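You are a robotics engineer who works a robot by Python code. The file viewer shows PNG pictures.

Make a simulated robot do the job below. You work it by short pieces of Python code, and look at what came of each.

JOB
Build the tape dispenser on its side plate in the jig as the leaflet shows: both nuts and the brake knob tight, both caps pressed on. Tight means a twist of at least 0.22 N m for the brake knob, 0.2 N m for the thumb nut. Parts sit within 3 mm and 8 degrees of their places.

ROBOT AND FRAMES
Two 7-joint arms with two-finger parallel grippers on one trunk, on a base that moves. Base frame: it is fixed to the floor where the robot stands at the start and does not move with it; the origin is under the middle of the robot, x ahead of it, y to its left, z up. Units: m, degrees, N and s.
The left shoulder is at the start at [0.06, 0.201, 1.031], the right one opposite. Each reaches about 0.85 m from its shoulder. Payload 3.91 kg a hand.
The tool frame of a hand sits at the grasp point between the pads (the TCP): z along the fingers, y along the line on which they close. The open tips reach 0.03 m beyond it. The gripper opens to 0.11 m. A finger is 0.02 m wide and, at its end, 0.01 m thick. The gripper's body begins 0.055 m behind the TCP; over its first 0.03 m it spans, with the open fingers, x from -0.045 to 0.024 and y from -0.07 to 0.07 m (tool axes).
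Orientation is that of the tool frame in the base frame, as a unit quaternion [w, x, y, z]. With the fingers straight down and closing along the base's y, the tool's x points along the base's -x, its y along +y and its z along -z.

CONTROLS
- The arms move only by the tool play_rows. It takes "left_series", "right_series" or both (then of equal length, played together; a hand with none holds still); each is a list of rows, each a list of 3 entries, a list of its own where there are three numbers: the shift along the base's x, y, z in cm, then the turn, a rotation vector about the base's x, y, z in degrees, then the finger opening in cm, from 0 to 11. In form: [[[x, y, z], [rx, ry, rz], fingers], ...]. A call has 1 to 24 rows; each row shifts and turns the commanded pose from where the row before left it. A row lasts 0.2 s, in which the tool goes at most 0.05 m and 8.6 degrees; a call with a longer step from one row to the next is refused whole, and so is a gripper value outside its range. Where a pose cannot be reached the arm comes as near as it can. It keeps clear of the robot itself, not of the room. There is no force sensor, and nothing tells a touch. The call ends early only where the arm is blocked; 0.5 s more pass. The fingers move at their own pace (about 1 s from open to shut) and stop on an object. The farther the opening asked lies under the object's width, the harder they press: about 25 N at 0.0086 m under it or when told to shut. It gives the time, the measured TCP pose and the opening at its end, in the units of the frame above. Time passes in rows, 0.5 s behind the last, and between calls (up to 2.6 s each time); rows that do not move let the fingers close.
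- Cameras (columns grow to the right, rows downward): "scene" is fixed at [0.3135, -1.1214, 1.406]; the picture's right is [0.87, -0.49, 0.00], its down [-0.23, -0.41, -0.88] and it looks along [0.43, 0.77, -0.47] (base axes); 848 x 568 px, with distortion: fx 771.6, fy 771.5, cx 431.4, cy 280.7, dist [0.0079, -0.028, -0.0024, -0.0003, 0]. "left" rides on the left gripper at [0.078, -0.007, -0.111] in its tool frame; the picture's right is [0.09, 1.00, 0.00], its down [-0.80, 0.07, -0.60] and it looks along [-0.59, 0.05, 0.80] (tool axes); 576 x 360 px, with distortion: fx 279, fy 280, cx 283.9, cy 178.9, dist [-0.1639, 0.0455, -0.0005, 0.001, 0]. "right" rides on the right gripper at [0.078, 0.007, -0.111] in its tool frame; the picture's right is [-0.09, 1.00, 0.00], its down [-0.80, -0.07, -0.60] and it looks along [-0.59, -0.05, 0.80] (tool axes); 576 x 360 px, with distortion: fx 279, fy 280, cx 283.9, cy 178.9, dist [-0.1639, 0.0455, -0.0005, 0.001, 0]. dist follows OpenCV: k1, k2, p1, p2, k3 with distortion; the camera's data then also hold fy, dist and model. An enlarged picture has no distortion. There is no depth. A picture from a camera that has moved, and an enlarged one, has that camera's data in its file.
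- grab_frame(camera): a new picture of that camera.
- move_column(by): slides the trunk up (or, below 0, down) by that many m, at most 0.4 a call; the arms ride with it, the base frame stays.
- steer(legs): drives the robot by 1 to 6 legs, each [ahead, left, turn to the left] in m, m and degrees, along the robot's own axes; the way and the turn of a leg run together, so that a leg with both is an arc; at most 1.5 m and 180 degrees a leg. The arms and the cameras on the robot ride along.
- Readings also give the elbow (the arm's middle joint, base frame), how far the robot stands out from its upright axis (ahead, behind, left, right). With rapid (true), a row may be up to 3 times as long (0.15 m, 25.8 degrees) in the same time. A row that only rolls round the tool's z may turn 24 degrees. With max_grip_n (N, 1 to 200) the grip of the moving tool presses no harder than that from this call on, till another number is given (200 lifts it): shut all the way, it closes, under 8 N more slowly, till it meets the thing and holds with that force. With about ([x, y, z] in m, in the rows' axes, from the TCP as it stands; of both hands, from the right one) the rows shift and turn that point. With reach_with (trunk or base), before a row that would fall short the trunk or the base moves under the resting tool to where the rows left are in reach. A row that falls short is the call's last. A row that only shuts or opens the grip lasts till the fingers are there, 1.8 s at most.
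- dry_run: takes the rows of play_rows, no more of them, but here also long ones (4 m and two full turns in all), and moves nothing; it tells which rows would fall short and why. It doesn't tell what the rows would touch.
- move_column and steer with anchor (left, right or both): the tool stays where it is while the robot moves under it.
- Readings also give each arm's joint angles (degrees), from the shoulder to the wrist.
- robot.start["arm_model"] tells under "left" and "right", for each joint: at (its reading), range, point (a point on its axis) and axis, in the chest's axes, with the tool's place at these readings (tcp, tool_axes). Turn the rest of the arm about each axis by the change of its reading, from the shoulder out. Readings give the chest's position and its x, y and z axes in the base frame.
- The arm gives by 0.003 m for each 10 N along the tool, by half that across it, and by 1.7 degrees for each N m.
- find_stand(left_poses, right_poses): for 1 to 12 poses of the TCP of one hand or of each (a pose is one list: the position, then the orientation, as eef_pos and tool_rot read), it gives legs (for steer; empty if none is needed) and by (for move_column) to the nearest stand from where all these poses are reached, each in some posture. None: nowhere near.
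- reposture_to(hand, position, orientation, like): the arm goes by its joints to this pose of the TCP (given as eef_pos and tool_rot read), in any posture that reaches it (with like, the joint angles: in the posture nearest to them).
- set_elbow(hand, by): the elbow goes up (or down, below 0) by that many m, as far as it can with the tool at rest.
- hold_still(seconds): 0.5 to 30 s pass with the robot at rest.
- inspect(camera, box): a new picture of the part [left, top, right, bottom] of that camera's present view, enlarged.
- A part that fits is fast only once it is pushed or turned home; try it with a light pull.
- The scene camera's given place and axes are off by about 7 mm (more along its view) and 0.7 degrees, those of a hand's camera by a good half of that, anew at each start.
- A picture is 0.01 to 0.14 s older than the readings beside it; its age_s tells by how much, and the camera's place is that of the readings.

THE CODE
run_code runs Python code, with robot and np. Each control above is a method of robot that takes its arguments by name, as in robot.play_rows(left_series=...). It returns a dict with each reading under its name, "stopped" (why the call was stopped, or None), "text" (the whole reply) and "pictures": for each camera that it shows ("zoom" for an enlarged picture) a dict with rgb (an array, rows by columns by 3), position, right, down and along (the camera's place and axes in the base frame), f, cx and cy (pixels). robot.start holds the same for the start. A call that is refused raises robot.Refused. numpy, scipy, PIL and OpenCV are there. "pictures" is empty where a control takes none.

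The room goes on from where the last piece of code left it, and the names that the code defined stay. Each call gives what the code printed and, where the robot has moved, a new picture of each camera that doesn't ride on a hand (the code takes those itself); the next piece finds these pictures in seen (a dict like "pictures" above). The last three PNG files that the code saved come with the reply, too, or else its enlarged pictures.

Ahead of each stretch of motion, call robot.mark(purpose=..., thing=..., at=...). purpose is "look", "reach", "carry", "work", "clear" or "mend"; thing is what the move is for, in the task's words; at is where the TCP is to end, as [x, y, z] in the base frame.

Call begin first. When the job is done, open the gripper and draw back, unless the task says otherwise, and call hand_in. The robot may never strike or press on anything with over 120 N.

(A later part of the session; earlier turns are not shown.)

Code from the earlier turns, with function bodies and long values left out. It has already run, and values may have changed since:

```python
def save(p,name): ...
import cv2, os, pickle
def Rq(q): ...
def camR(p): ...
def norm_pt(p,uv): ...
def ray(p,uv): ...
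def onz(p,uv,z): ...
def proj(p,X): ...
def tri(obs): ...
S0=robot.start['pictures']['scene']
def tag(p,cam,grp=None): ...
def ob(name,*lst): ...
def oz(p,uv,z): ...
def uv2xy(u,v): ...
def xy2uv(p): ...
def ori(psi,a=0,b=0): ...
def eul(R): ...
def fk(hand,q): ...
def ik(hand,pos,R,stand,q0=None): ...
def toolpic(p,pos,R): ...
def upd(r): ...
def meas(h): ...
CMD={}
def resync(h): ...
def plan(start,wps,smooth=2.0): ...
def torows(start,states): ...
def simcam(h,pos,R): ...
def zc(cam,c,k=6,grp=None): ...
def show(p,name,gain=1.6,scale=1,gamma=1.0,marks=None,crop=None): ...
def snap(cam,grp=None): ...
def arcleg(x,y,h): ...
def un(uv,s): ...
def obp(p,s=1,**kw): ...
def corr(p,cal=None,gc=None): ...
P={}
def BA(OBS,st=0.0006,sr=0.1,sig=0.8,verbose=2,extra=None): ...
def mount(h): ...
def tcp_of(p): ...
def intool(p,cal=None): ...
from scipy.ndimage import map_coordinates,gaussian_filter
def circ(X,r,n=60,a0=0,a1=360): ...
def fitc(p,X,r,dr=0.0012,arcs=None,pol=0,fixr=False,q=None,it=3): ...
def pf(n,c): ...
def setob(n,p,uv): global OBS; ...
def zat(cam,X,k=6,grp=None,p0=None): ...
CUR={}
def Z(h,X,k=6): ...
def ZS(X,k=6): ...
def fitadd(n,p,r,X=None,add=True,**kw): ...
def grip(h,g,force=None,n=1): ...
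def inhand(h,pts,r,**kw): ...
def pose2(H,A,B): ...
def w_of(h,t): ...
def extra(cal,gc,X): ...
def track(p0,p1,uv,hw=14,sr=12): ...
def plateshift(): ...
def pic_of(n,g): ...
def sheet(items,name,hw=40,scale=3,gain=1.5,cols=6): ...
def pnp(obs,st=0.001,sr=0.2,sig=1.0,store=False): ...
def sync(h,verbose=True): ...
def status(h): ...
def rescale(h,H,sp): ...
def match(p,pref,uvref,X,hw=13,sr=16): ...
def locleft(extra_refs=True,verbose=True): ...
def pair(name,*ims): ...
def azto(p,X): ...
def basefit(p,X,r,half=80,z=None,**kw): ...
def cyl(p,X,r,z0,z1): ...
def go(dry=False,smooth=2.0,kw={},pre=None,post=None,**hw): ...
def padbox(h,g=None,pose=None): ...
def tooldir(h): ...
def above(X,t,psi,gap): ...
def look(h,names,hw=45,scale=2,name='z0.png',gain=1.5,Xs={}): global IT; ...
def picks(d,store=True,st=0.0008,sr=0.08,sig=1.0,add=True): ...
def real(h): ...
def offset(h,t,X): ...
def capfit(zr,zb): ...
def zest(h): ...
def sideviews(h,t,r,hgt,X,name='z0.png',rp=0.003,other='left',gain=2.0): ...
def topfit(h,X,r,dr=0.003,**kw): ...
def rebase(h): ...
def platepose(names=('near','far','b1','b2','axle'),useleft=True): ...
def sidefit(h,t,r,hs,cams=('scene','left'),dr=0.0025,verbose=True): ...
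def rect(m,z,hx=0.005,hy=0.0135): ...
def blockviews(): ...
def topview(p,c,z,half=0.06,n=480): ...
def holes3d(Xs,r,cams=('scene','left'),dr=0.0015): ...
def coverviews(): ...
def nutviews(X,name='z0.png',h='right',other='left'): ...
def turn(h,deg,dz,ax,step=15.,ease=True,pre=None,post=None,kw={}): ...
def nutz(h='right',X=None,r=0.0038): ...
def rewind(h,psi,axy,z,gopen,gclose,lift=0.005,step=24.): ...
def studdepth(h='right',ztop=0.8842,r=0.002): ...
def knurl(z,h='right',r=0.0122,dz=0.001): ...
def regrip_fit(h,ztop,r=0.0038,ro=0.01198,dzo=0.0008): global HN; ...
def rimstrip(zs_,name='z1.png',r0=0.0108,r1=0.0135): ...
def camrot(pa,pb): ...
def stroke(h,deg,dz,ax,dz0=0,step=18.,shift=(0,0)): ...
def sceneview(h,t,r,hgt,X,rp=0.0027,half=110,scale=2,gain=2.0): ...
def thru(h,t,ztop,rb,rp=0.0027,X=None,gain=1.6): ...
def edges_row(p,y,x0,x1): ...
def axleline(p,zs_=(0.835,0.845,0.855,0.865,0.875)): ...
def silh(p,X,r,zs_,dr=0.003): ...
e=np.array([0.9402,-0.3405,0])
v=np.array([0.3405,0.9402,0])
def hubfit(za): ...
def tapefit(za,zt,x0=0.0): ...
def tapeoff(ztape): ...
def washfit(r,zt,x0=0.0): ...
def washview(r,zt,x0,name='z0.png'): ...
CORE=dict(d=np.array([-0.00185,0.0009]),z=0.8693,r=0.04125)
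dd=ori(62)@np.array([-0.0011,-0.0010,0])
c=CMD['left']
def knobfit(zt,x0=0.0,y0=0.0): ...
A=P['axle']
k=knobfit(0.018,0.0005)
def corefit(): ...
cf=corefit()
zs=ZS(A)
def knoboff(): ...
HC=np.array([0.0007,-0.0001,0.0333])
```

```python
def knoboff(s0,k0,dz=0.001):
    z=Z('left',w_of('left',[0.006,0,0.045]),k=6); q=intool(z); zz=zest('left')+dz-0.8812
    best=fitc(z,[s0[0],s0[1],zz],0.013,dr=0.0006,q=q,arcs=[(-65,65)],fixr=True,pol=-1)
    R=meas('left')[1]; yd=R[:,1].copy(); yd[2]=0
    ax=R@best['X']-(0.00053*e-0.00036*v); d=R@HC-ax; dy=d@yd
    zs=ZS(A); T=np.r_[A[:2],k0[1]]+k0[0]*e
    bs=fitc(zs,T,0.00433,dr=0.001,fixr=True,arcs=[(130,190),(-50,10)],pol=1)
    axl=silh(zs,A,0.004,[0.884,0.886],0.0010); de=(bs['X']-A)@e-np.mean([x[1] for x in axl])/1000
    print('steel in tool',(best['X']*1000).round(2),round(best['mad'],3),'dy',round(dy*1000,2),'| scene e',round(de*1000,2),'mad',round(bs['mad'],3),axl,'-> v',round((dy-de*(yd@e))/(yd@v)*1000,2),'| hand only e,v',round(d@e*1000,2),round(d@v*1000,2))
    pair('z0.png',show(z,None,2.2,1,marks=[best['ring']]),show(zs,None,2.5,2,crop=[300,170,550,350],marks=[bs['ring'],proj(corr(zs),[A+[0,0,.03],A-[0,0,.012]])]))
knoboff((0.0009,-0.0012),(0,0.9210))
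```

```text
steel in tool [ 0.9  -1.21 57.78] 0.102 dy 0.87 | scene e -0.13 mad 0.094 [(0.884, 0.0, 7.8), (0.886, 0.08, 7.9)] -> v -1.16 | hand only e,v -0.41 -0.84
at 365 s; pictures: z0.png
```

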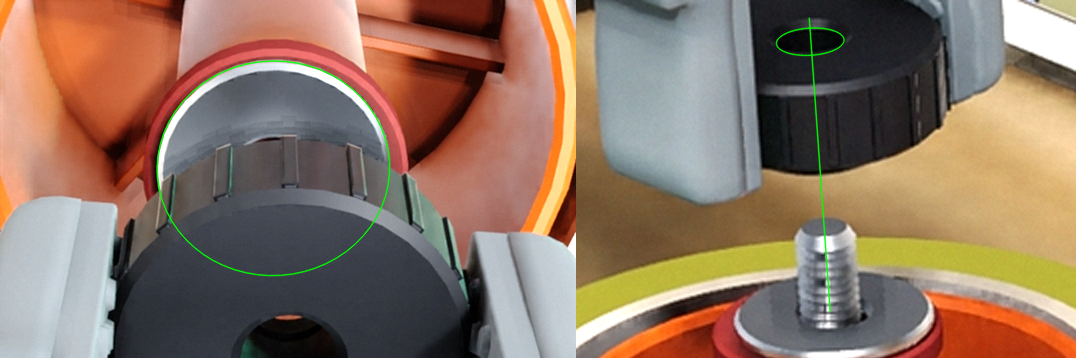

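```python
c=CMD['left']; dd=0.0008*v-0.0001*e
go(left=[dict(p=[c[0]+dd[0],c[1]+dd[1],c[2]-0.006],v=0.003),dict(z=c[2]-0.016,v=0.0025)])
sync('left'); k=knobfit(0.018,0.0005)
zs=ZS(A); z=Z('left',w_of('left',[0.003,0,0.025]),k=4.5)
def knobz(zs,z0):
    bs=fitc(zs,np.r_[A[:2],z0],0.00433,dr=0.0012,fixr=True,arcs=[(120,380)],pol=1); d=bs['X']-A; print('bore e',round(d@e*1000,2),'z if v=0',round(z0+d@v*0.44,4),'mad',round(bs['mad'],3)); return bs
bs=knobz(zs,0.9055)
pair('z0.png',show(z,None,2.2,1),show(zs,None,2.5,2,crop=[300,200,550,380],marks=[bs['ring'],proj(corr(zs),[A+[0,0,.03],A-[0,0,.012]])]))
```

```text
L112 cmd [ 0.6871 -0.084   0.922 ] [112.   0.   0.] | cam-cmd [-1.5  0.6 -0.9] [0.01 0.01 0.28] | read-cmd [-1.9 -2.3 -0.8] [0.02 0.22 0.13] | g 0.0325 q7 151.7 t 367.4
bore [ 0.59 -0.1  19.  ] 4.38 0.04 | top [ 0.69 -0.09 18.  ] 0.026
bore e -0.44 z if v=0 0.9047 mad 0.15
at 367 s; pictures: scene, z0.png
```

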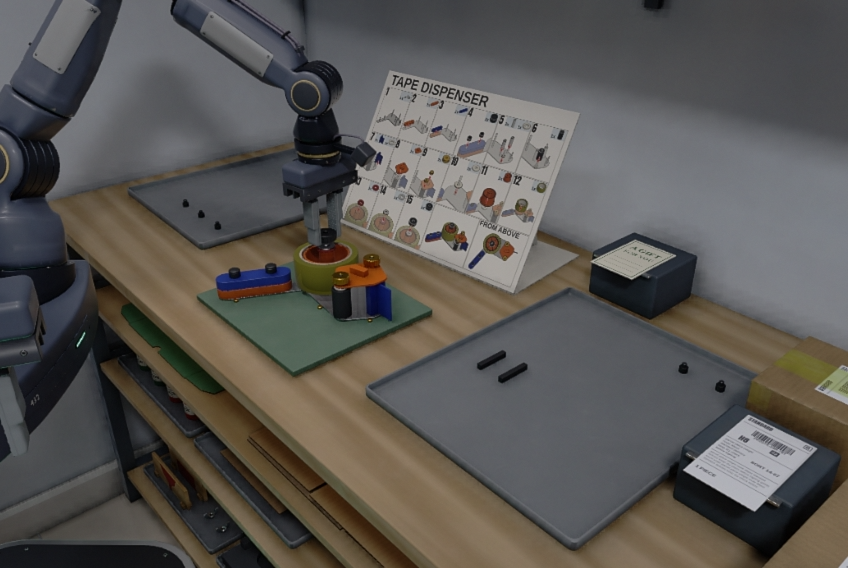

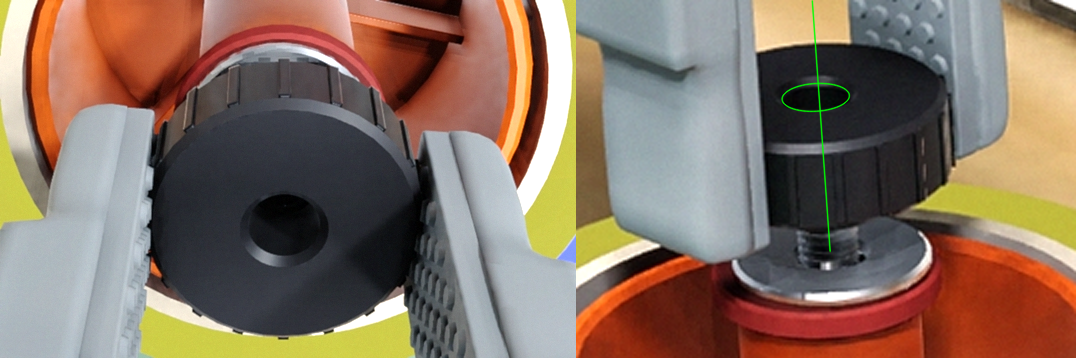

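```python
def knobh(zs,z0,arcs=[(235,300)]):
    """height of the knob's top from the bright chamfer line at the front"""
    q=corr(zs); im=gaussian_filter(zs['rgb'].astype(float).sum(2),0.8); th=np.radians(np.concatenate([np.arange(a,b,2.) for a,b in arcs]))
    zz=z0+np.linspace(-0.004,0.004,161); sc=[]
    for h_ in zz:
        pts=np.c_[A[0]+0.0165*np.cos(th),A[1]+0.0165*np.sin(th),np.full(len(th),h_-0.0005)]; uv=proj(q,pts); sc.append(np.median(map_coordinates(im,[uv[:,1],uv[:,0]],order=1)))
    sc=np.array(sc); s2=sc-0.5*(np.roll(sc,22)+np.roll(sc,-22)); s2[:22]=s2[-22:]=-1e9; j=s2.argmax(); print('knob top z',round(zz[j],4),'score',round(s2[j],1)); return zz[j]
knobh(zs,0.9055)
c=CMD['left']
go(left=[dict(dp=[0,0,-0.0052],v=0.0015)])
sync('left'); k=knobfit(0.018,0.0005)
zs=ZS(A); z=Z('left',w_of('left',[0.003,0,0.025]),k=4.5)
h=knobh(zs,0.9015)
pair('z0.png',show(z,None,2.2,1),show(zs,None,2.5,2,crop=[300,200,550,380],marks=[proj(corr(zs),circ(np.r_[A[:2],h],0.016))]))
```

```text
knob top z 0.9054 score 42.2
L113 cmd [ 0.6871 -0.084   0.9168] [112.   0.   0.] | cam-cmd [-2.2  1.2  2.8] [-0.02  0.09  0.16] | read-cmd [-2.3 -0.   2. ] [0.02 0.22 0.13] | g 0.0325 q7 151.6 t 368.7
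bore [ 0.48 -0.04 19.  ] 4.23 0.06 | top [ 0.84 -0.06 18.  ] 0.018
knob top z 0.9038 score 42.4
at 369 s; pictures: scene, z0.png
```

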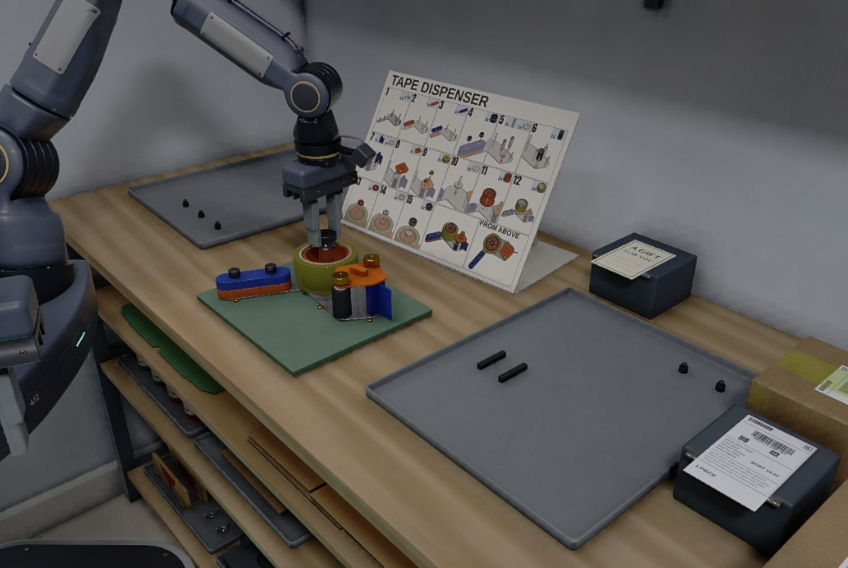

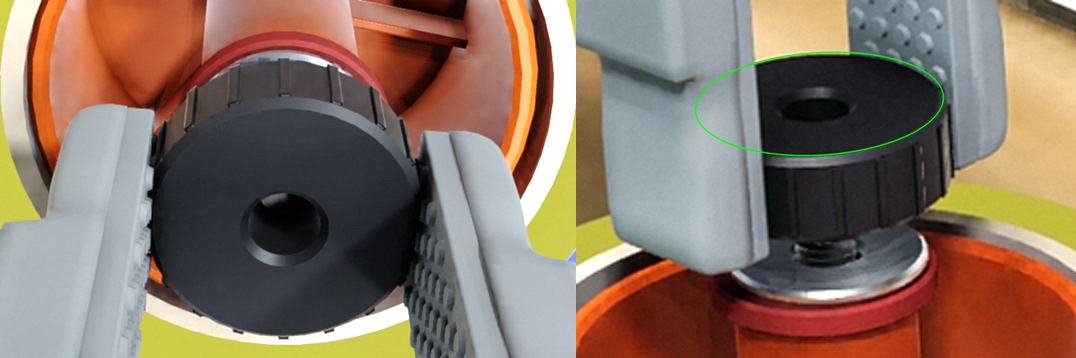

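```python
HN=np.array([0.0007,-0.0001,0.018])
k0=k['pic']
robot.mark(purpose='work',thing='brake knob',at=[0.6854,-0.086,0.918])
r=stroke('left',-318,-0.0011,HN,dz0=0.0018)
sync('left'); k=knobfit(0.018,0.0005)
def ribphase(z,ax=None,n=18):
    ax=HN if ax is None else ax
    q=intool(z); th=np.radians(np.arange(-50,50,0.2)); hh=np.linspace(0.002,0.010,20)
    pts=np.array([ax[0],ax[1],ax[2]])+np.stack(np.broadcast_arrays(0.0172*np.cos(th)[None],0.0172*np.sin(th)[None],hh[:,None]),-1); uv=proj(q,pts.reshape(-1,3)).reshape(20,-1,2).astype(np.float32)
    s=cv2.remap(z['rgb'],uv[...,0],uv[...,1],cv2.INTER_LINEAR); g=np.sqrt(s.astype(float)).mean((0,2)); g=np.abs(np.gradient(gaussian_filter(g,1))); g=g-g.mean()
    ph=np.degrees(np.angle((g*np.exp(1j*n*th)).sum()))/n; return ph,cv2.resize(s,None,fx=1.6,fy=3)
zs=ZS(A); z=Z('left',w_of('left',[0.003,0,0.025]),k=4.5); print('rib phase',ribphase(z)[0]); Zk=[z]
pair('z0.png',show(z,None,2.2,1),show(zs,None,2.5,2,crop=[300,200,550,380],marks=[proj(corr(zs),circ(np.r_[A[:2],h-0.0011],0.016))]))
```

```text
["left joints allow a turn about the tool's z of: [30.0, -360.0]"]
L114 cmd [ 0.6868 -0.0844  0.9175] [-206.    0.    0.] | cam-cmd [-2.2 -0.5  2.6] [-0.07 -0.06  0.08] | read-cmd [-3.3 -0.1  1. ] [-0.13  0.    0.  ] | g 0.0325 q7 -141.5 t 372.9
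bore [ 0.89 -0.08 19.  ] 4.19 0.123 | top [ 0.79 -0.08 18.  ] 0.023
rib phase -5.255425834480879
at 373 s; pictures: scene, z0.png
```

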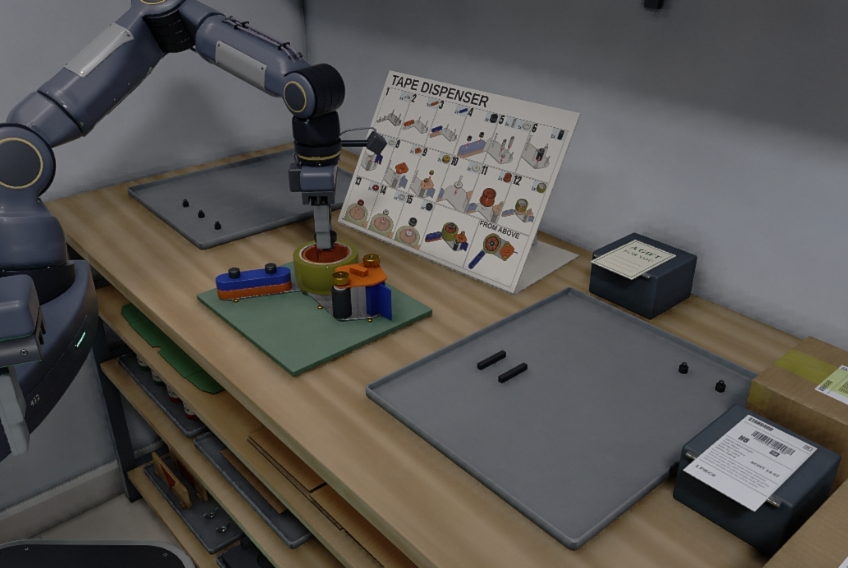

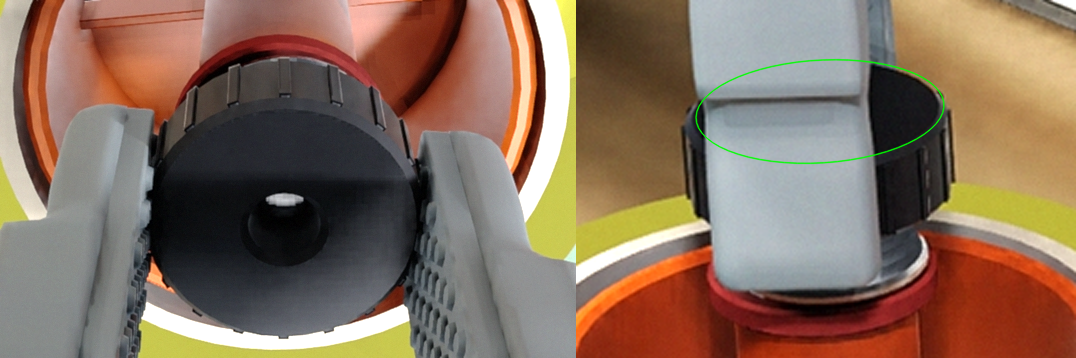

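```python
r=rewind('left',118,(0.6874,-0.0848),0.9195,0.047,0.0265,lift=0.0)
sync('left')
zs=ZS(A); h=knobh(zs,0.9027)
def knobfit(zt,x0=0.0):
    z=Z('left',w_of('left',[0,0,zt]),k=5); q=intool(z); best=None
    for dx in (-0.003,-0.002,-0.001,0,0.001,0.002,0.003):
        c_=fitc(z,[x0+dx,0,zt],0.016,dr=0.0005,q=q,arcs=[(-60,60)],fixr=True); c2=fitc(z,c_['X']+[0,0,0.001],0.017,dr=0.0005,q=q,arcs=[(125,235)],fixr=True)
        s=c_['mad']+c2['mad']+abs(c_['X'][0]-c2['X'][0])*300+abs(c_['X'][1])*200
        if best is None or s<best[0]: best=(s,c_,c2)
    s,c_,c2=best; print('knob axis',(c_['X']*1000).round(2),(c2['X']*1000).round(2),round(s,3)); c_['pic']=z; c_['ring2']=c2['ring']; return c_
zt=zest('left')+0.0014-h; print('top at tool z',zt)
k=knobfit(zt)
pair('z0.png',show(k['pic'],None,2.2,1,marks=[k['ring'],k['ring2']]),show(zs,None,2.5,2,crop=[300,200,550,380],marks=[proj(corr(zs),circ(np.r_[A[:2],h],0.016))]))
```

```text
L115 cmd [ 0.6874 -0.0848  0.9195] [118.   0.   0.] | cam-cmd [-1.6 -1.2 -1.1] [-0.13 -0.05  0.14] | read-cmd [-2.8 -0.9 -2.1] [-0.26 -0.1   0.06] | g 0.0328 q7 157.8 t 377.9
knob top z 0.9026 score 40.3
top at tool z 0.01704559950898188
knob axis [-0.58 -0.14 17.05] [-0.55 -0.17 18.05] 0.116
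at 378 s; pictures: scene, z0.png
```

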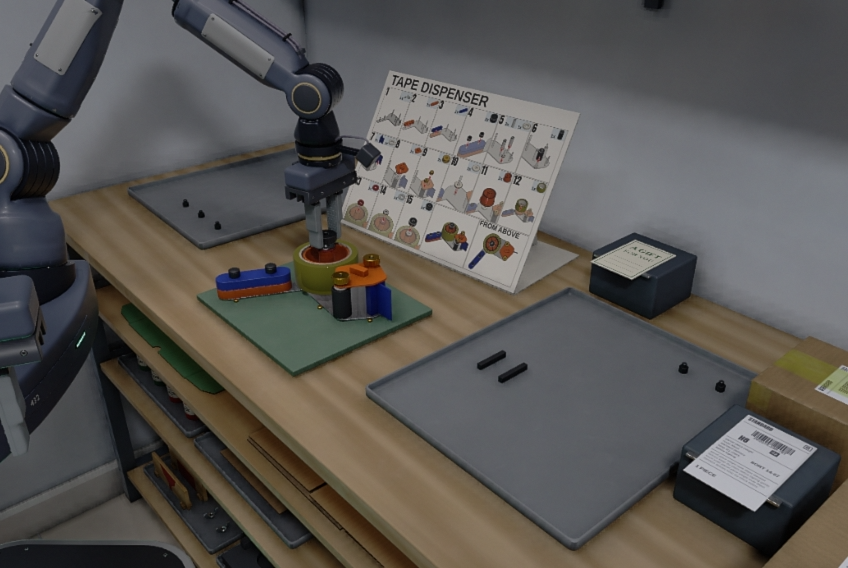

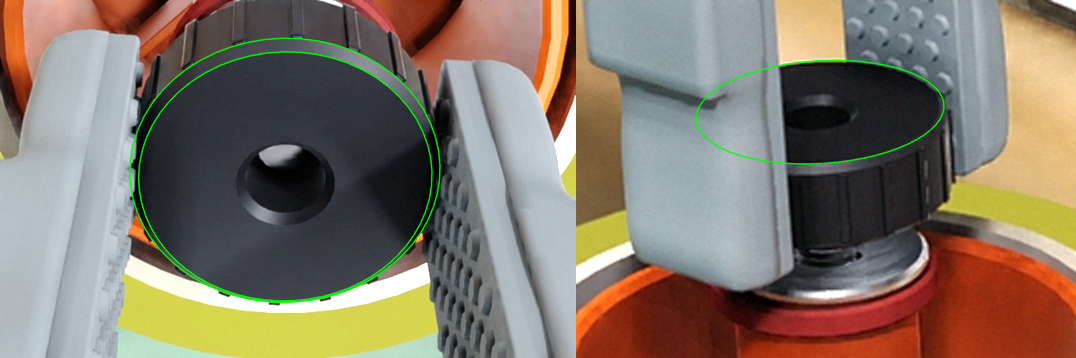

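```python
def doit(deg,dz,dz0=0.0,step=18.):
    global HN
    HN=np.array([(k['X'][0]),-0.0001,k['X'][2]]); za=Z('left',w_of('left',[0.003,0,0.025]),k=4.5)
    r=stroke('left',deg,dz,HN,dz0=dz0,step=step); sync('left')
    zb=Z('left',w_of('left',[0.003,0,0.025]),k=4.5); pa,ia=ribphase(za); pb_,ib=ribphase(zb); print('rib phase',round(pa,2),'->',round(pb_,2))
    zs=ZS(A); pair('z0.png',show(za,None,2.2,1),show(zb,None,2.2,1),show(zs,None,2.5,2,crop=[320,200,530,380])); return za,zb
za,zb=doit(-342,-0.0012)
```

```text
["left joints allow a turn about the tool's z of: [20.0, -360.0]"]
L116 cmd [ 0.6876 -0.0847  0.9183] [-224.    0.    0.] | cam-cmd [-2.2 -0.9 -1.4] [-0.45 -0.11 -0.02] | read-cmd [-2.4 -1.1 -2. ] [-0.41 -0.21  0.09] | g 0.0328 q7 -159.0 t 382.4
rib phase -1.94 -> -1.78
at 382 s; pictures: scene, z0.png
```

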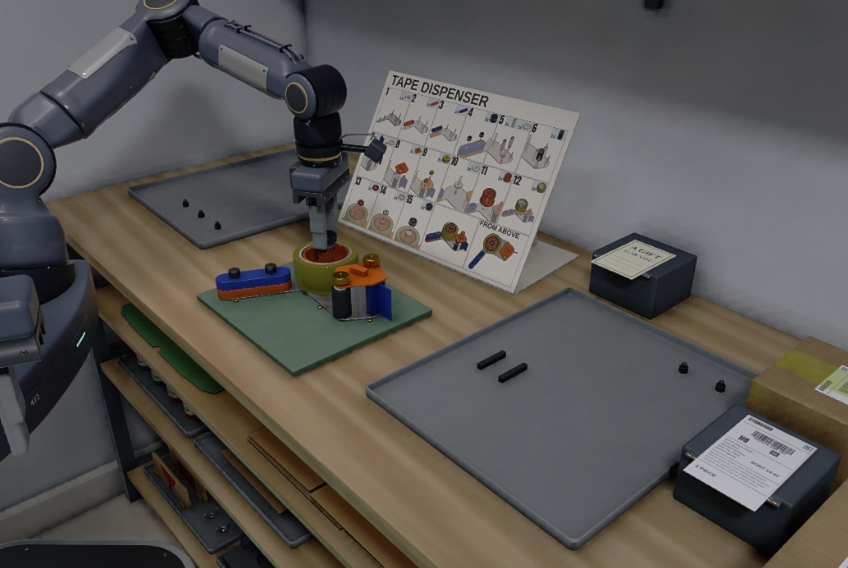

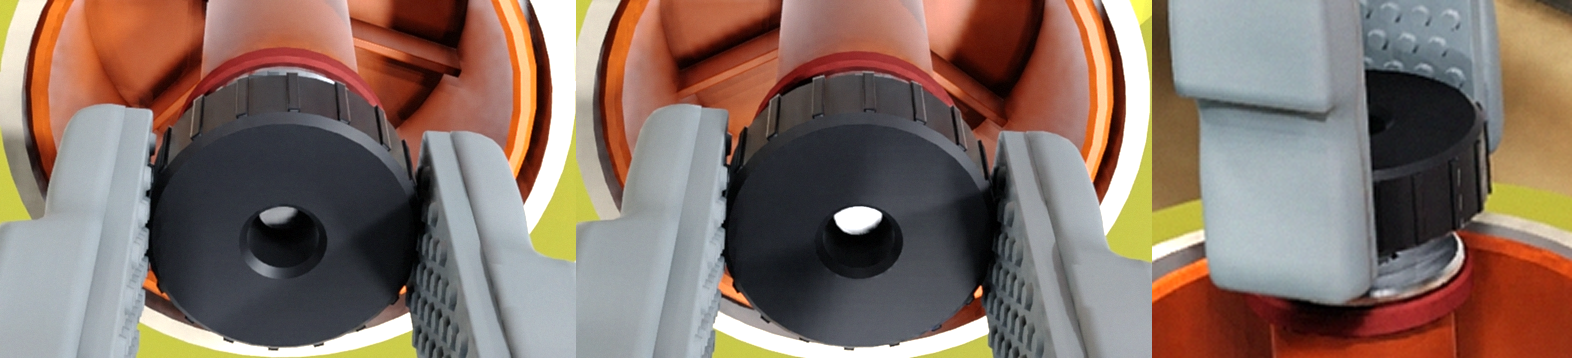

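```python
def regrip(z,h0,psi=120,axy=(0.6872,-0.0845),g=0.0265):
    global k,h,zs
    rewind('left',psi,axy,z,0.047,g,lift=0.0); sync('left')
    zs=ZS(A); h=knobh(zs,h0,[(250,300)]); zt=zest('left')+0.0014-h; print('top at tool z',round(zt,4)); k=knobfit(zt)
    pair('z0.png',show(k['pic'],None,2.2,1,marks=[k['ring'],k['ring2']]),show(zs,None,2.5,2,crop=[300,200,550,380],marks=[proj(corr(zs),circ(np.r_[A[:2],h],0.016))]))
regrip(0.9188,0.9014)
```

```text
L117 cmd [ 0.6872 -0.0845  0.9188] [120.   0.   0.] | cam-cmd [-1.6  0.1 -1.1] [-0.14 -0.02 -0.03] | read-cmd [-2.3 -0.1 -0.8] [-0.16  0.2  -0.11] | g 0.0327 q7 159.7 t 387.6
knob top z 0.9015 score 22.9
top at tool z 0.0181
knob axis [ 0.31 -0.17 18.06] [-0.06  0.16 19.06] 0.344
at 388 s; pictures: scene, z0.png
```

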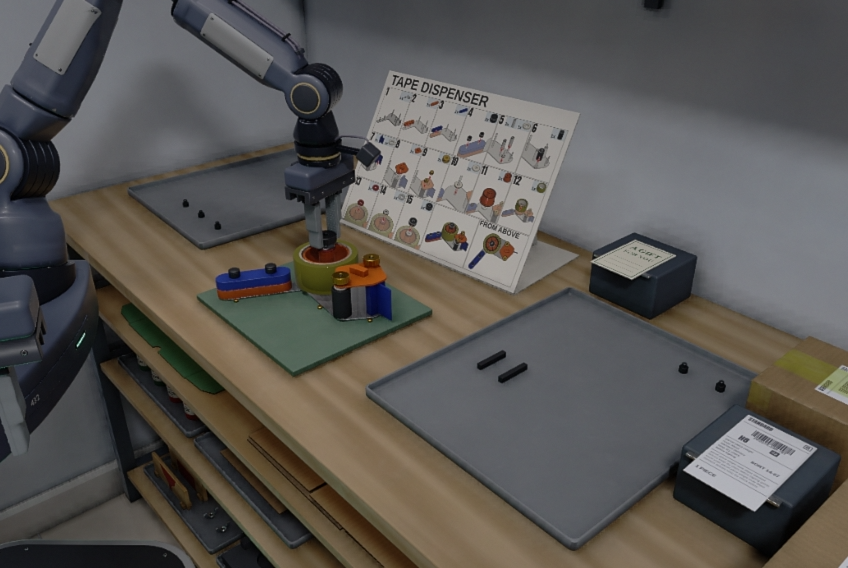

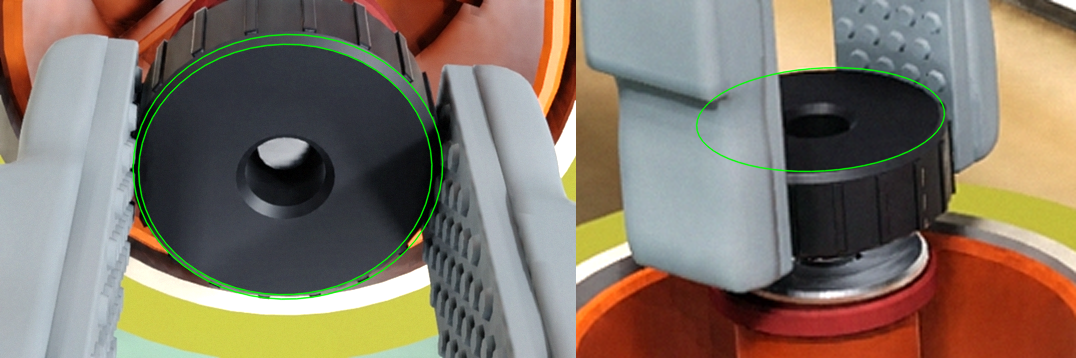

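```python
za,zb=doit(-346,-0.0012)
```

```text
["left joints allow a turn about the tool's z of: [10.0, -360.0]"]
L118 cmd [ 0.6872 -0.0846  0.9176] [-226.    0.    0.] | cam-cmd [-1.2  0.2 -0.7] [-0.46 -0.17  0.11] | read-cmd [-2.7 -0.6 -1.1] [-0.52 -0.11  0.05] | g 0.0327 q7 -161.0 t 392.3
rib phase 1.91 -> 1.69
at 392 s; pictures: scene, z0.png
```

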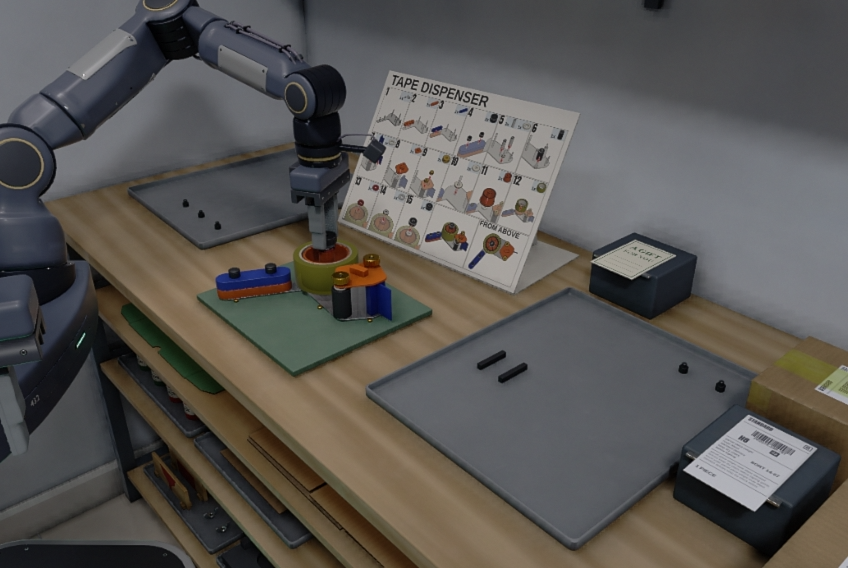

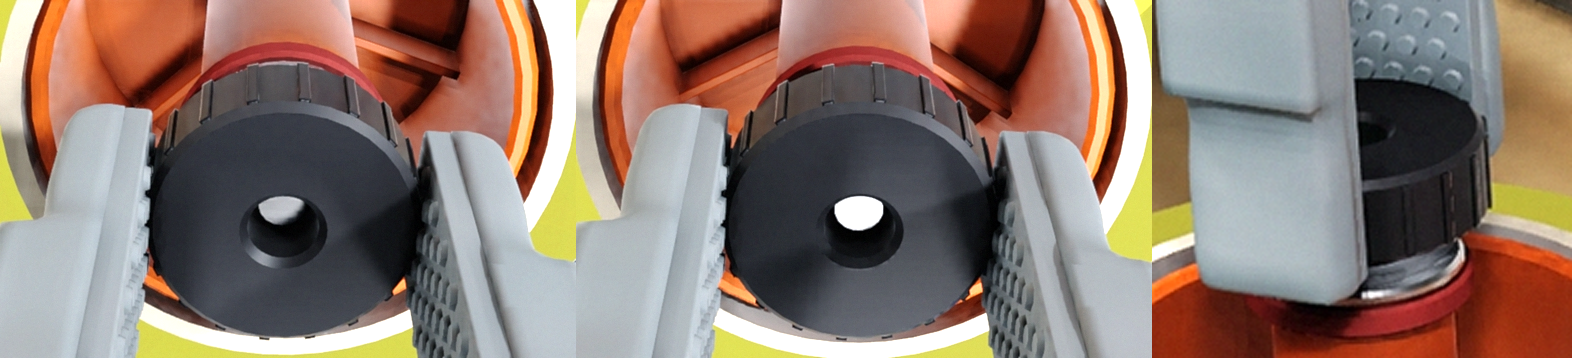

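```python
regrip(0.9176,0.9003)
```

```text
L119 cmd [ 0.6872 -0.0845  0.9176] [120.   0.   0.] | cam-cmd [-1.1 -0.5 -1.1] [-0.18 -0.07  0.17] | read-cmd [-0.5 -1.2 -2.3] [-0.41  0.07  0.35] | g 0.0329 q7 159.5 t 397.8
knob top z 0.9002 score 23.2
top at tool z 0.0175
knob axis [ 0.51 -0.08 17.46] [ 0.51  1.19 18.46] 0.287
at 398 s; pictures: scene, z0.png
```

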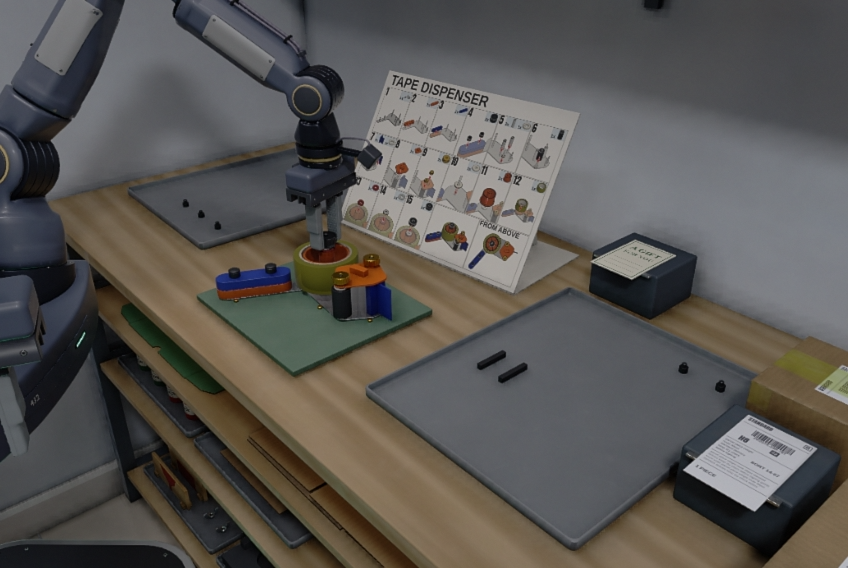

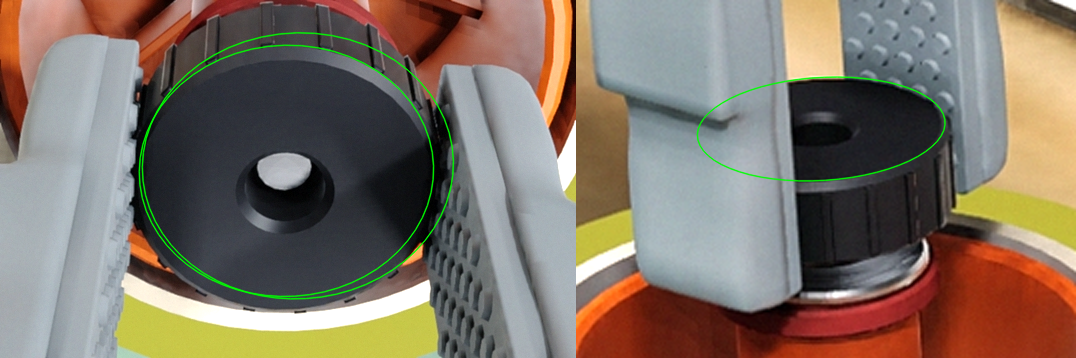

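```python
def knobfit(zt,x0=0.0):
    z=Z('left',w_of('left',[0,0,zt]),k=5); q=intool(z); im=gaussian_filter(np.sqrt(z['rgb'].astype(float)).sum(2),1.0); gy,gx=np.gradient(im); G=np.minimum(np.hypot(gx,gy),0.8)
    def ring(r,dz,a0,a1): th=np.radians(np.arange(a0,a1,4.)); return np.c_[r*np.cos(th),r*np.sin(th),np.full(len(th),dz)]
    T=[ring(0.016,0,-60,60),ring(0.017,0.001,-50,50),ring(0.017,0.001,130,230),ring(0.00533,0,90,270),ring(0.00433,0.001,-60,60),ring(0.00433,0.001,110,250)]
    xs=np.arange(-0.003,0.003,0.00005); sc=[]
    for x in xs:
        s=0
        for t in T: uv=proj(q,t+[x,-0.0001,zt]); s+=map_coordinates(G,[uv[:,1],uv[:,0]],order=1).mean()
        sc.append(s)
    x=xs[int(np.argmax(sc))]; X=np.array([x,-0.0001,zt]); print('knob axis',(X*1000).round(2),'score',round(max(sc),2))
    return dict(X=X,pic=z,ring=proj(q,circ(X,0.016)),ring2=proj(q,circ(X,0.00533)))
k=knobfit(0.0175); show(k['pic'],'z0.png',2.2,1.5,marks=[k['ring'],k['ring2']])
```

```text
knob axis [-1.25 -0.1  17.5 ] score 4.0
at 398 s; pictures: z0.png
```

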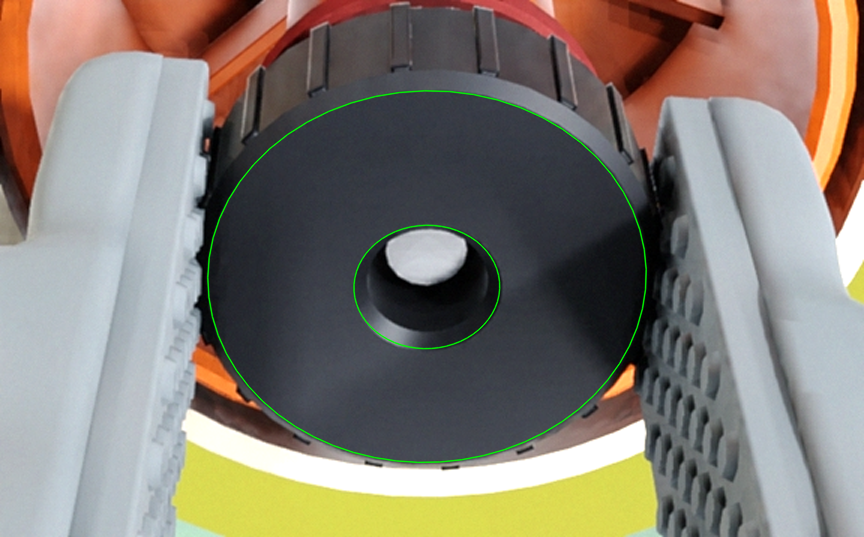

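```python
za,zb=doit(-346,-0.0012)
```

```text
["left joints allow a turn about the tool's z of: [10.0, -360.0]"]
L120 cmd [ 0.6875 -0.0843  0.9164] [-226.    0.    0.] | cam-cmd [-2.7 -2.1 -0.9] [-0.2   0.28  0.12] | read-cmd [-1.9 -1.8 -2.4] [-0.26  0.56  0.14] | g 0.0328 q7 -160.7 t 402.4
rib phase 8.24 -> 8.98
at 402 s; pictures: scene, z0.png
```

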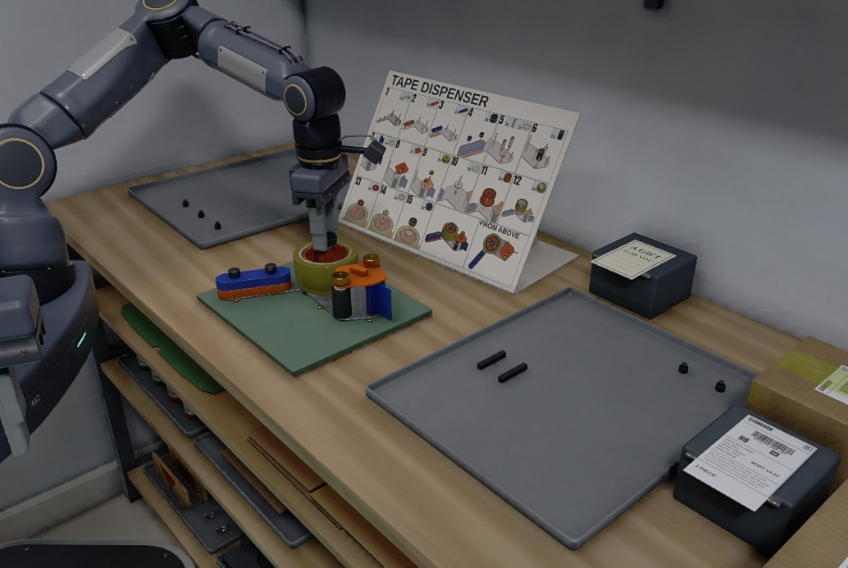

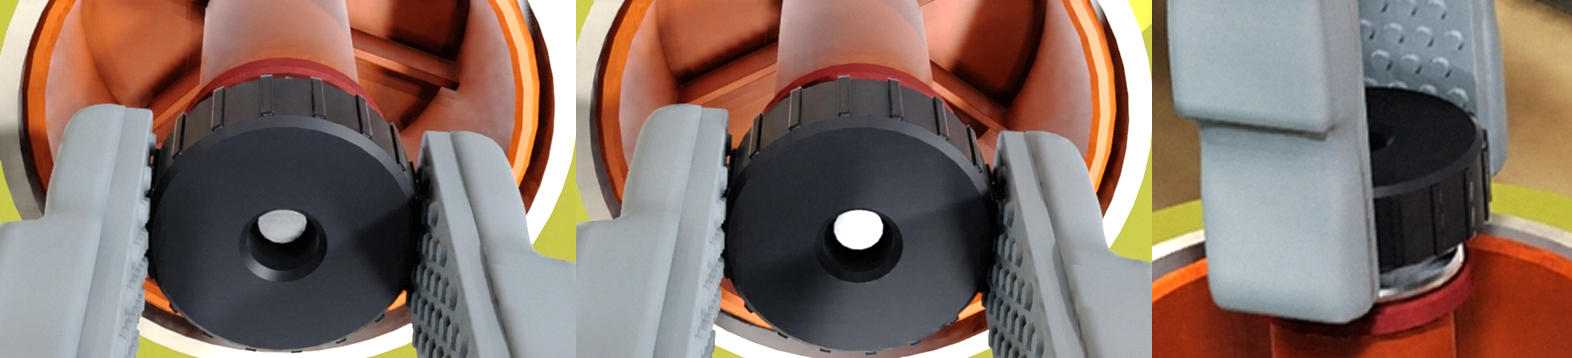

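```python
regrip(0.9166,0.8990,axy=(0.6871,-0.0843))
```

```text
L121 cmd [ 0.6871 -0.0843  0.9166] [120.   0.   0.] | cam-cmd [-2.6 -1.8 -2.8] [-0.11 -0.15 -0.13] | read-cmd [-1.5 -1.8 -2.7] [-0.16  0.04 -0.16] | g 0.033 q7 160.0 t 407.8
knob top z 0.899 score 18.9
top at tool z 0.0165
knob axis [-0.65 -0.1  16.49] score 4.12
at 408 s; pictures: scene, z0.png
```

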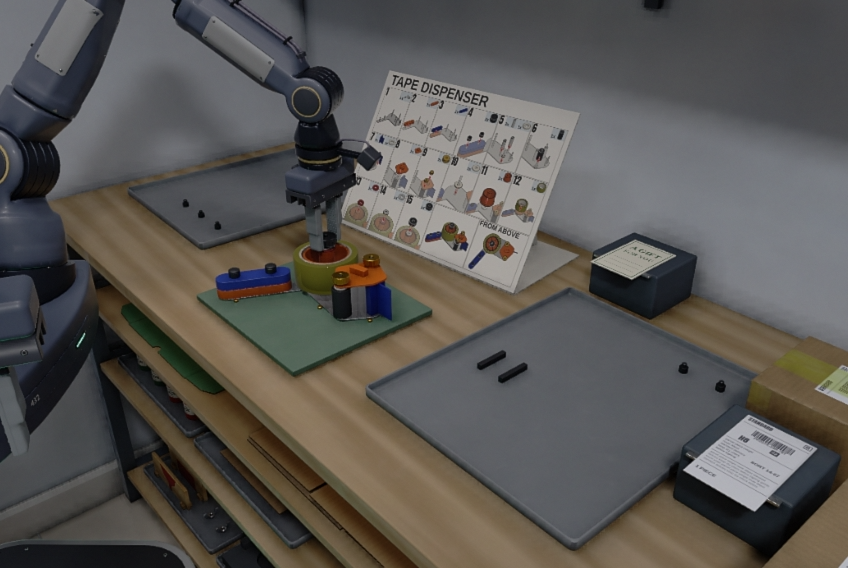

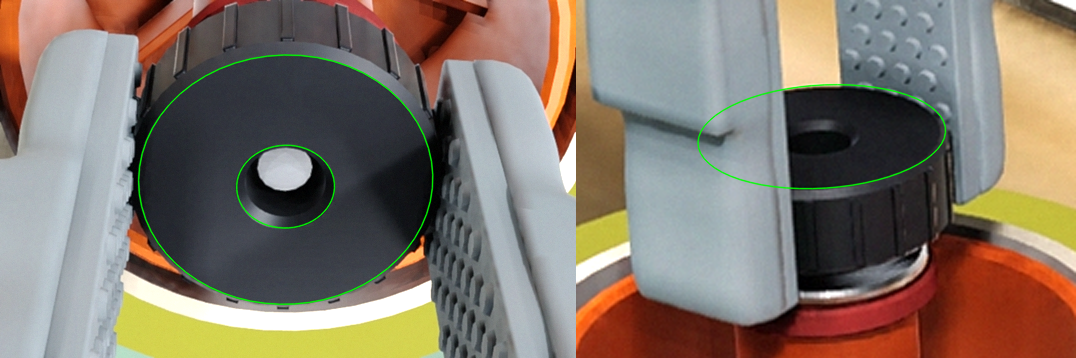

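```python
za,zb=doit(-346,-0.0011,step=16.)
```

```text
["left joints allow a turn about the tool's z of: [10.0, -360.0]"]
L122 cmd [ 0.6872 -0.0842  0.9155] [-226.    0.    0.] | cam-cmd [-3.4  0.5 -4.8] [ 0.45  0.   -0.03] | read-cmd [-3.1 -0.6 -4. ] [0.46 0.   0.  ] | g 0.0323 q7 -159.8 t 412.9
rib phase -5.2 -> -6.69
at 413 s; pictures: scene, z0.png
```

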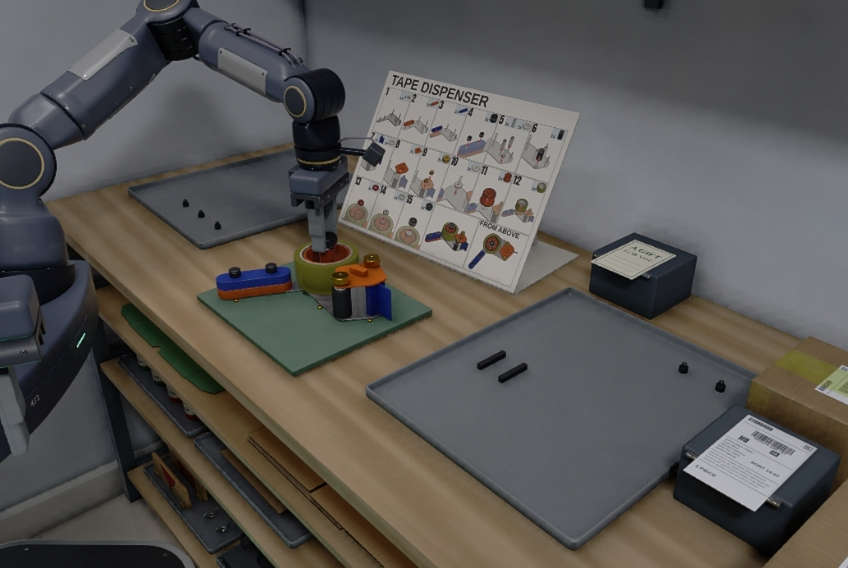

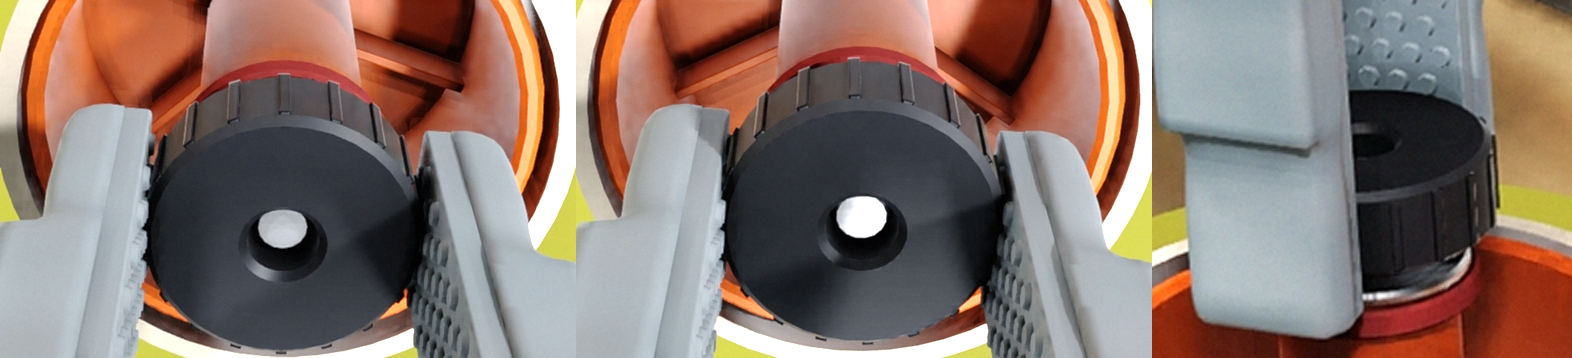

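```python
zt=zest('left')+0.0014-0.8978; print(zt); k=knobfit(zt)
HN=k['X'].copy(); za=Z('left',w_of('left',[0.003,0,0.025]),k=4.5); zsa=ZS(A)
r=stroke('left',-8,0.0,HN,step=4.); sync('left')
zb=Z('left',w_of('left',[0.003,0,0.025]),k=4.5); zsb=ZS(A); k2=knobfit(zt)
pa,ia=ribphase(za); pb_,ib=ribphase(zb,k2['X']); print('rib phase',round(pa,2),'->',round(pb_,2))
pair('z0.png',show(za,None,2.2,1),show(zb,None,2.2,1))
pair('z1.png',show(zsa,None,3,3,crop=[370,230,520,350]),show(zsb,None,3,3,crop=[370,230,520,350]))
show(np.vstack([ia,ib]),'z2.png',2.2)
```

```text
0.014995608431866203
knob axis [ 2.1 -0.1 15. ] score 3.8
["left joints allow a turn about the tool's z of: [10.0, -360.0]"]
L123 cmd [ 0.6875 -0.084   0.9155] [-234.    0.    0.] | cam-cmd [-1.3 -1.  -3.8] [ 0.45 -0.27  0.09] | read-cmd [-2.6 -0.8 -4.1] [ 0.41 -0.26  0.  ] | g 0.0332 q7 -167.7 t 413.8
knob axis [ 1.45 -0.1  15.  ] score 3.75
rib phase -8.24 -> 5.1
at 414 s; pictures: scene, z0.png, z1.png, z2.png
```

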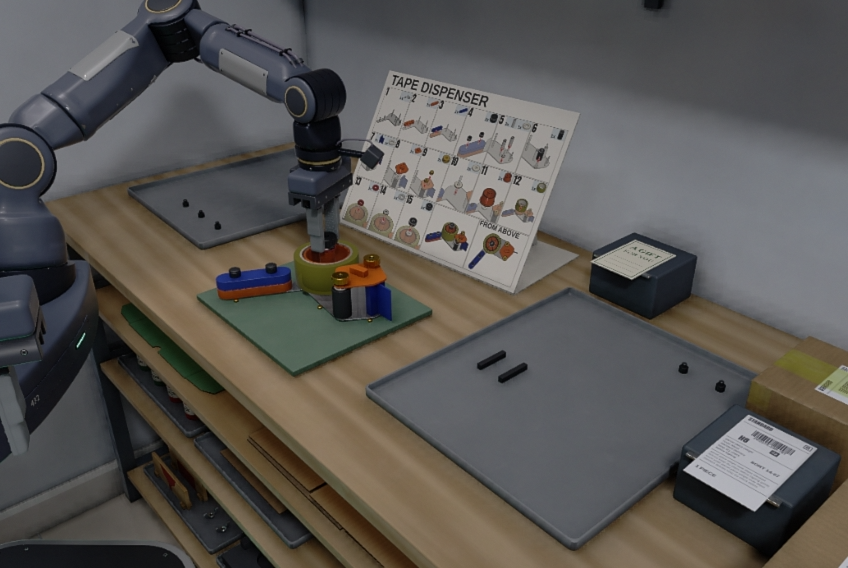

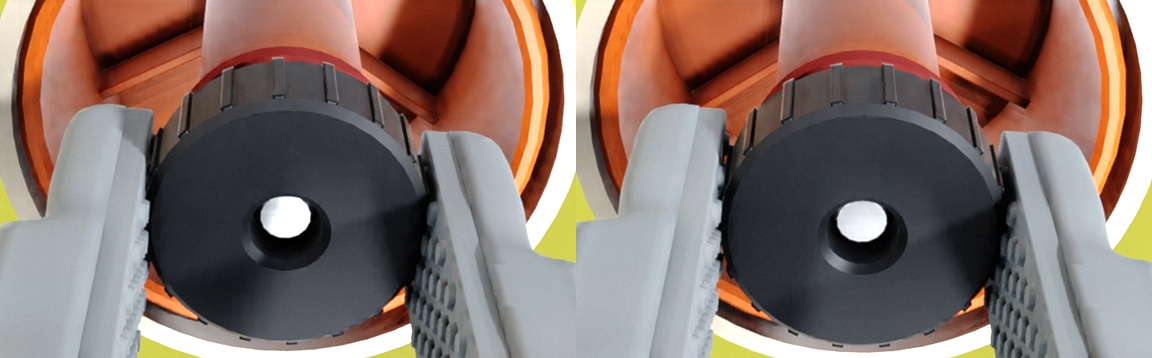

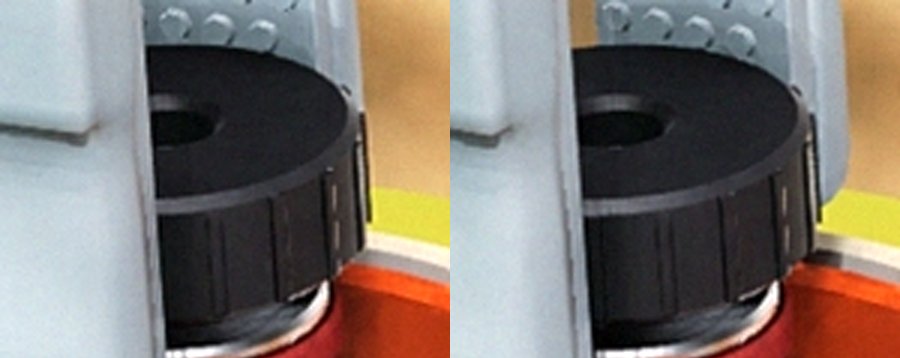

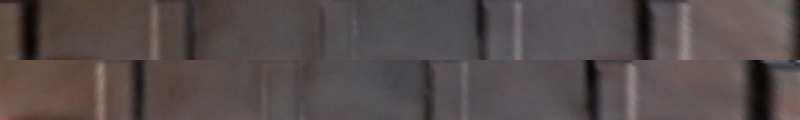

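```python
robot.mark(purpose='clear',thing='brake knob',at=[0.6875,-0.084,0.9155])
zw0=CUR['left']; zA=Z('left',w_of('left',[0.03,0,0.06]),k=2.0)
grip('left',0.048); sync('left')
zB=Z('left',w_of('left',[0.03,0,0.06]),k=2.0)
zs=ZS(A); h=knobh(zs,0.8978,[(255,300)])
show(zs,'z0.png',2.5,2,crop=[250,170,600,420],marks=[proj(corr(zs),circ(np.r_[A[:2],h],0.016))])
```

```text
opening 0.0481 None t 414.5
L124 cmd [ 0.6875 -0.084   0.9155] [-234.    0.    0.] | cam-cmd [-3.4 -1.5 -5. ] [-0.22  0.11 -0.11] | read-cmd [-3.2 -1.4 -5.5] [-0.26  0.2  -0.1 ] | g 0.0481 q7 -167.8 t 414.5
knob top z 0.8983 score 24.0
at 415 s; pictures: scene, z0.png
```

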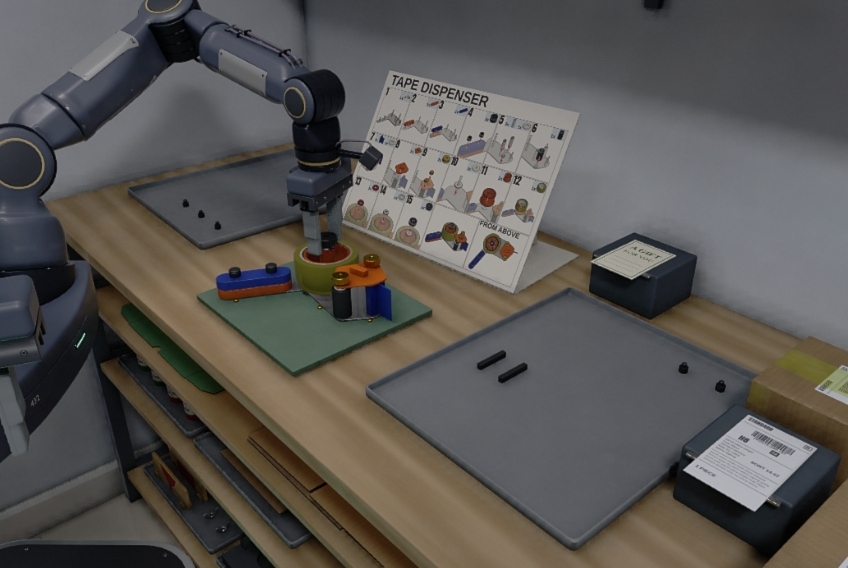

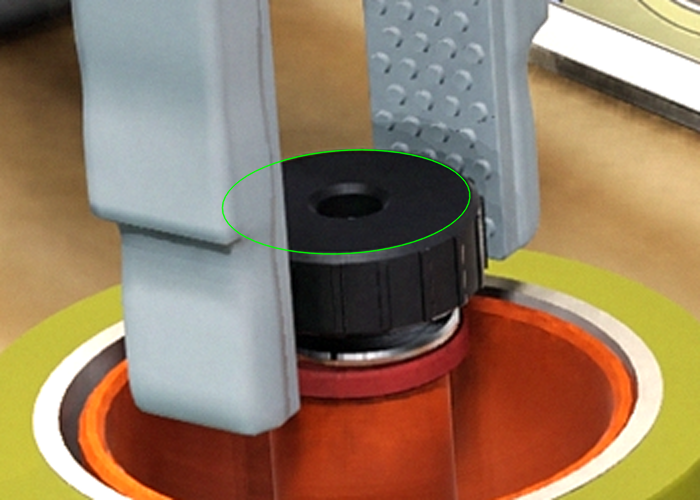

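```python
print(camrot(zw0,CUR['left']))
robot.mark(purpose='clear',thing='brake knob',at=[0.59,-0.01,1.07])
go(left=[dict(z=0.965,v=0.02),dict(p=[0.59,-0.01,1.07],psi=-160,v=0.03)])
sync('left')
zs=zat('scene',np.array([0.655,-0.115,0.85]),3.6,None,S0); show(zs,'z0.png',2.0,1.4)
zs2=ZS(A-[0,0,0.01]); show(zs2,'z1.png',2.5,2.5,crop=[280,170,580,400])
show(CUR['left'],'z2.png',1.7,1.5)
```

```text
(array([-1.41, -1.86,  1.18]), array([-0.412,  0.115, -1.394]), 99)
L125 cmd [ 0.59 -0.01  1.07] [-160.    0.    0.] | cam-cmd [-3.8 -1.5 -5.6] [-0.22  0.28  0.13] | read-cmd [-3.  -3.9 -4.8] [-0.19  0.45  0.08] | g 0.0481 q7 -114.0 t 417.7
at 418 s; pictures: scene, z0.png, z1.png, z2.png
```

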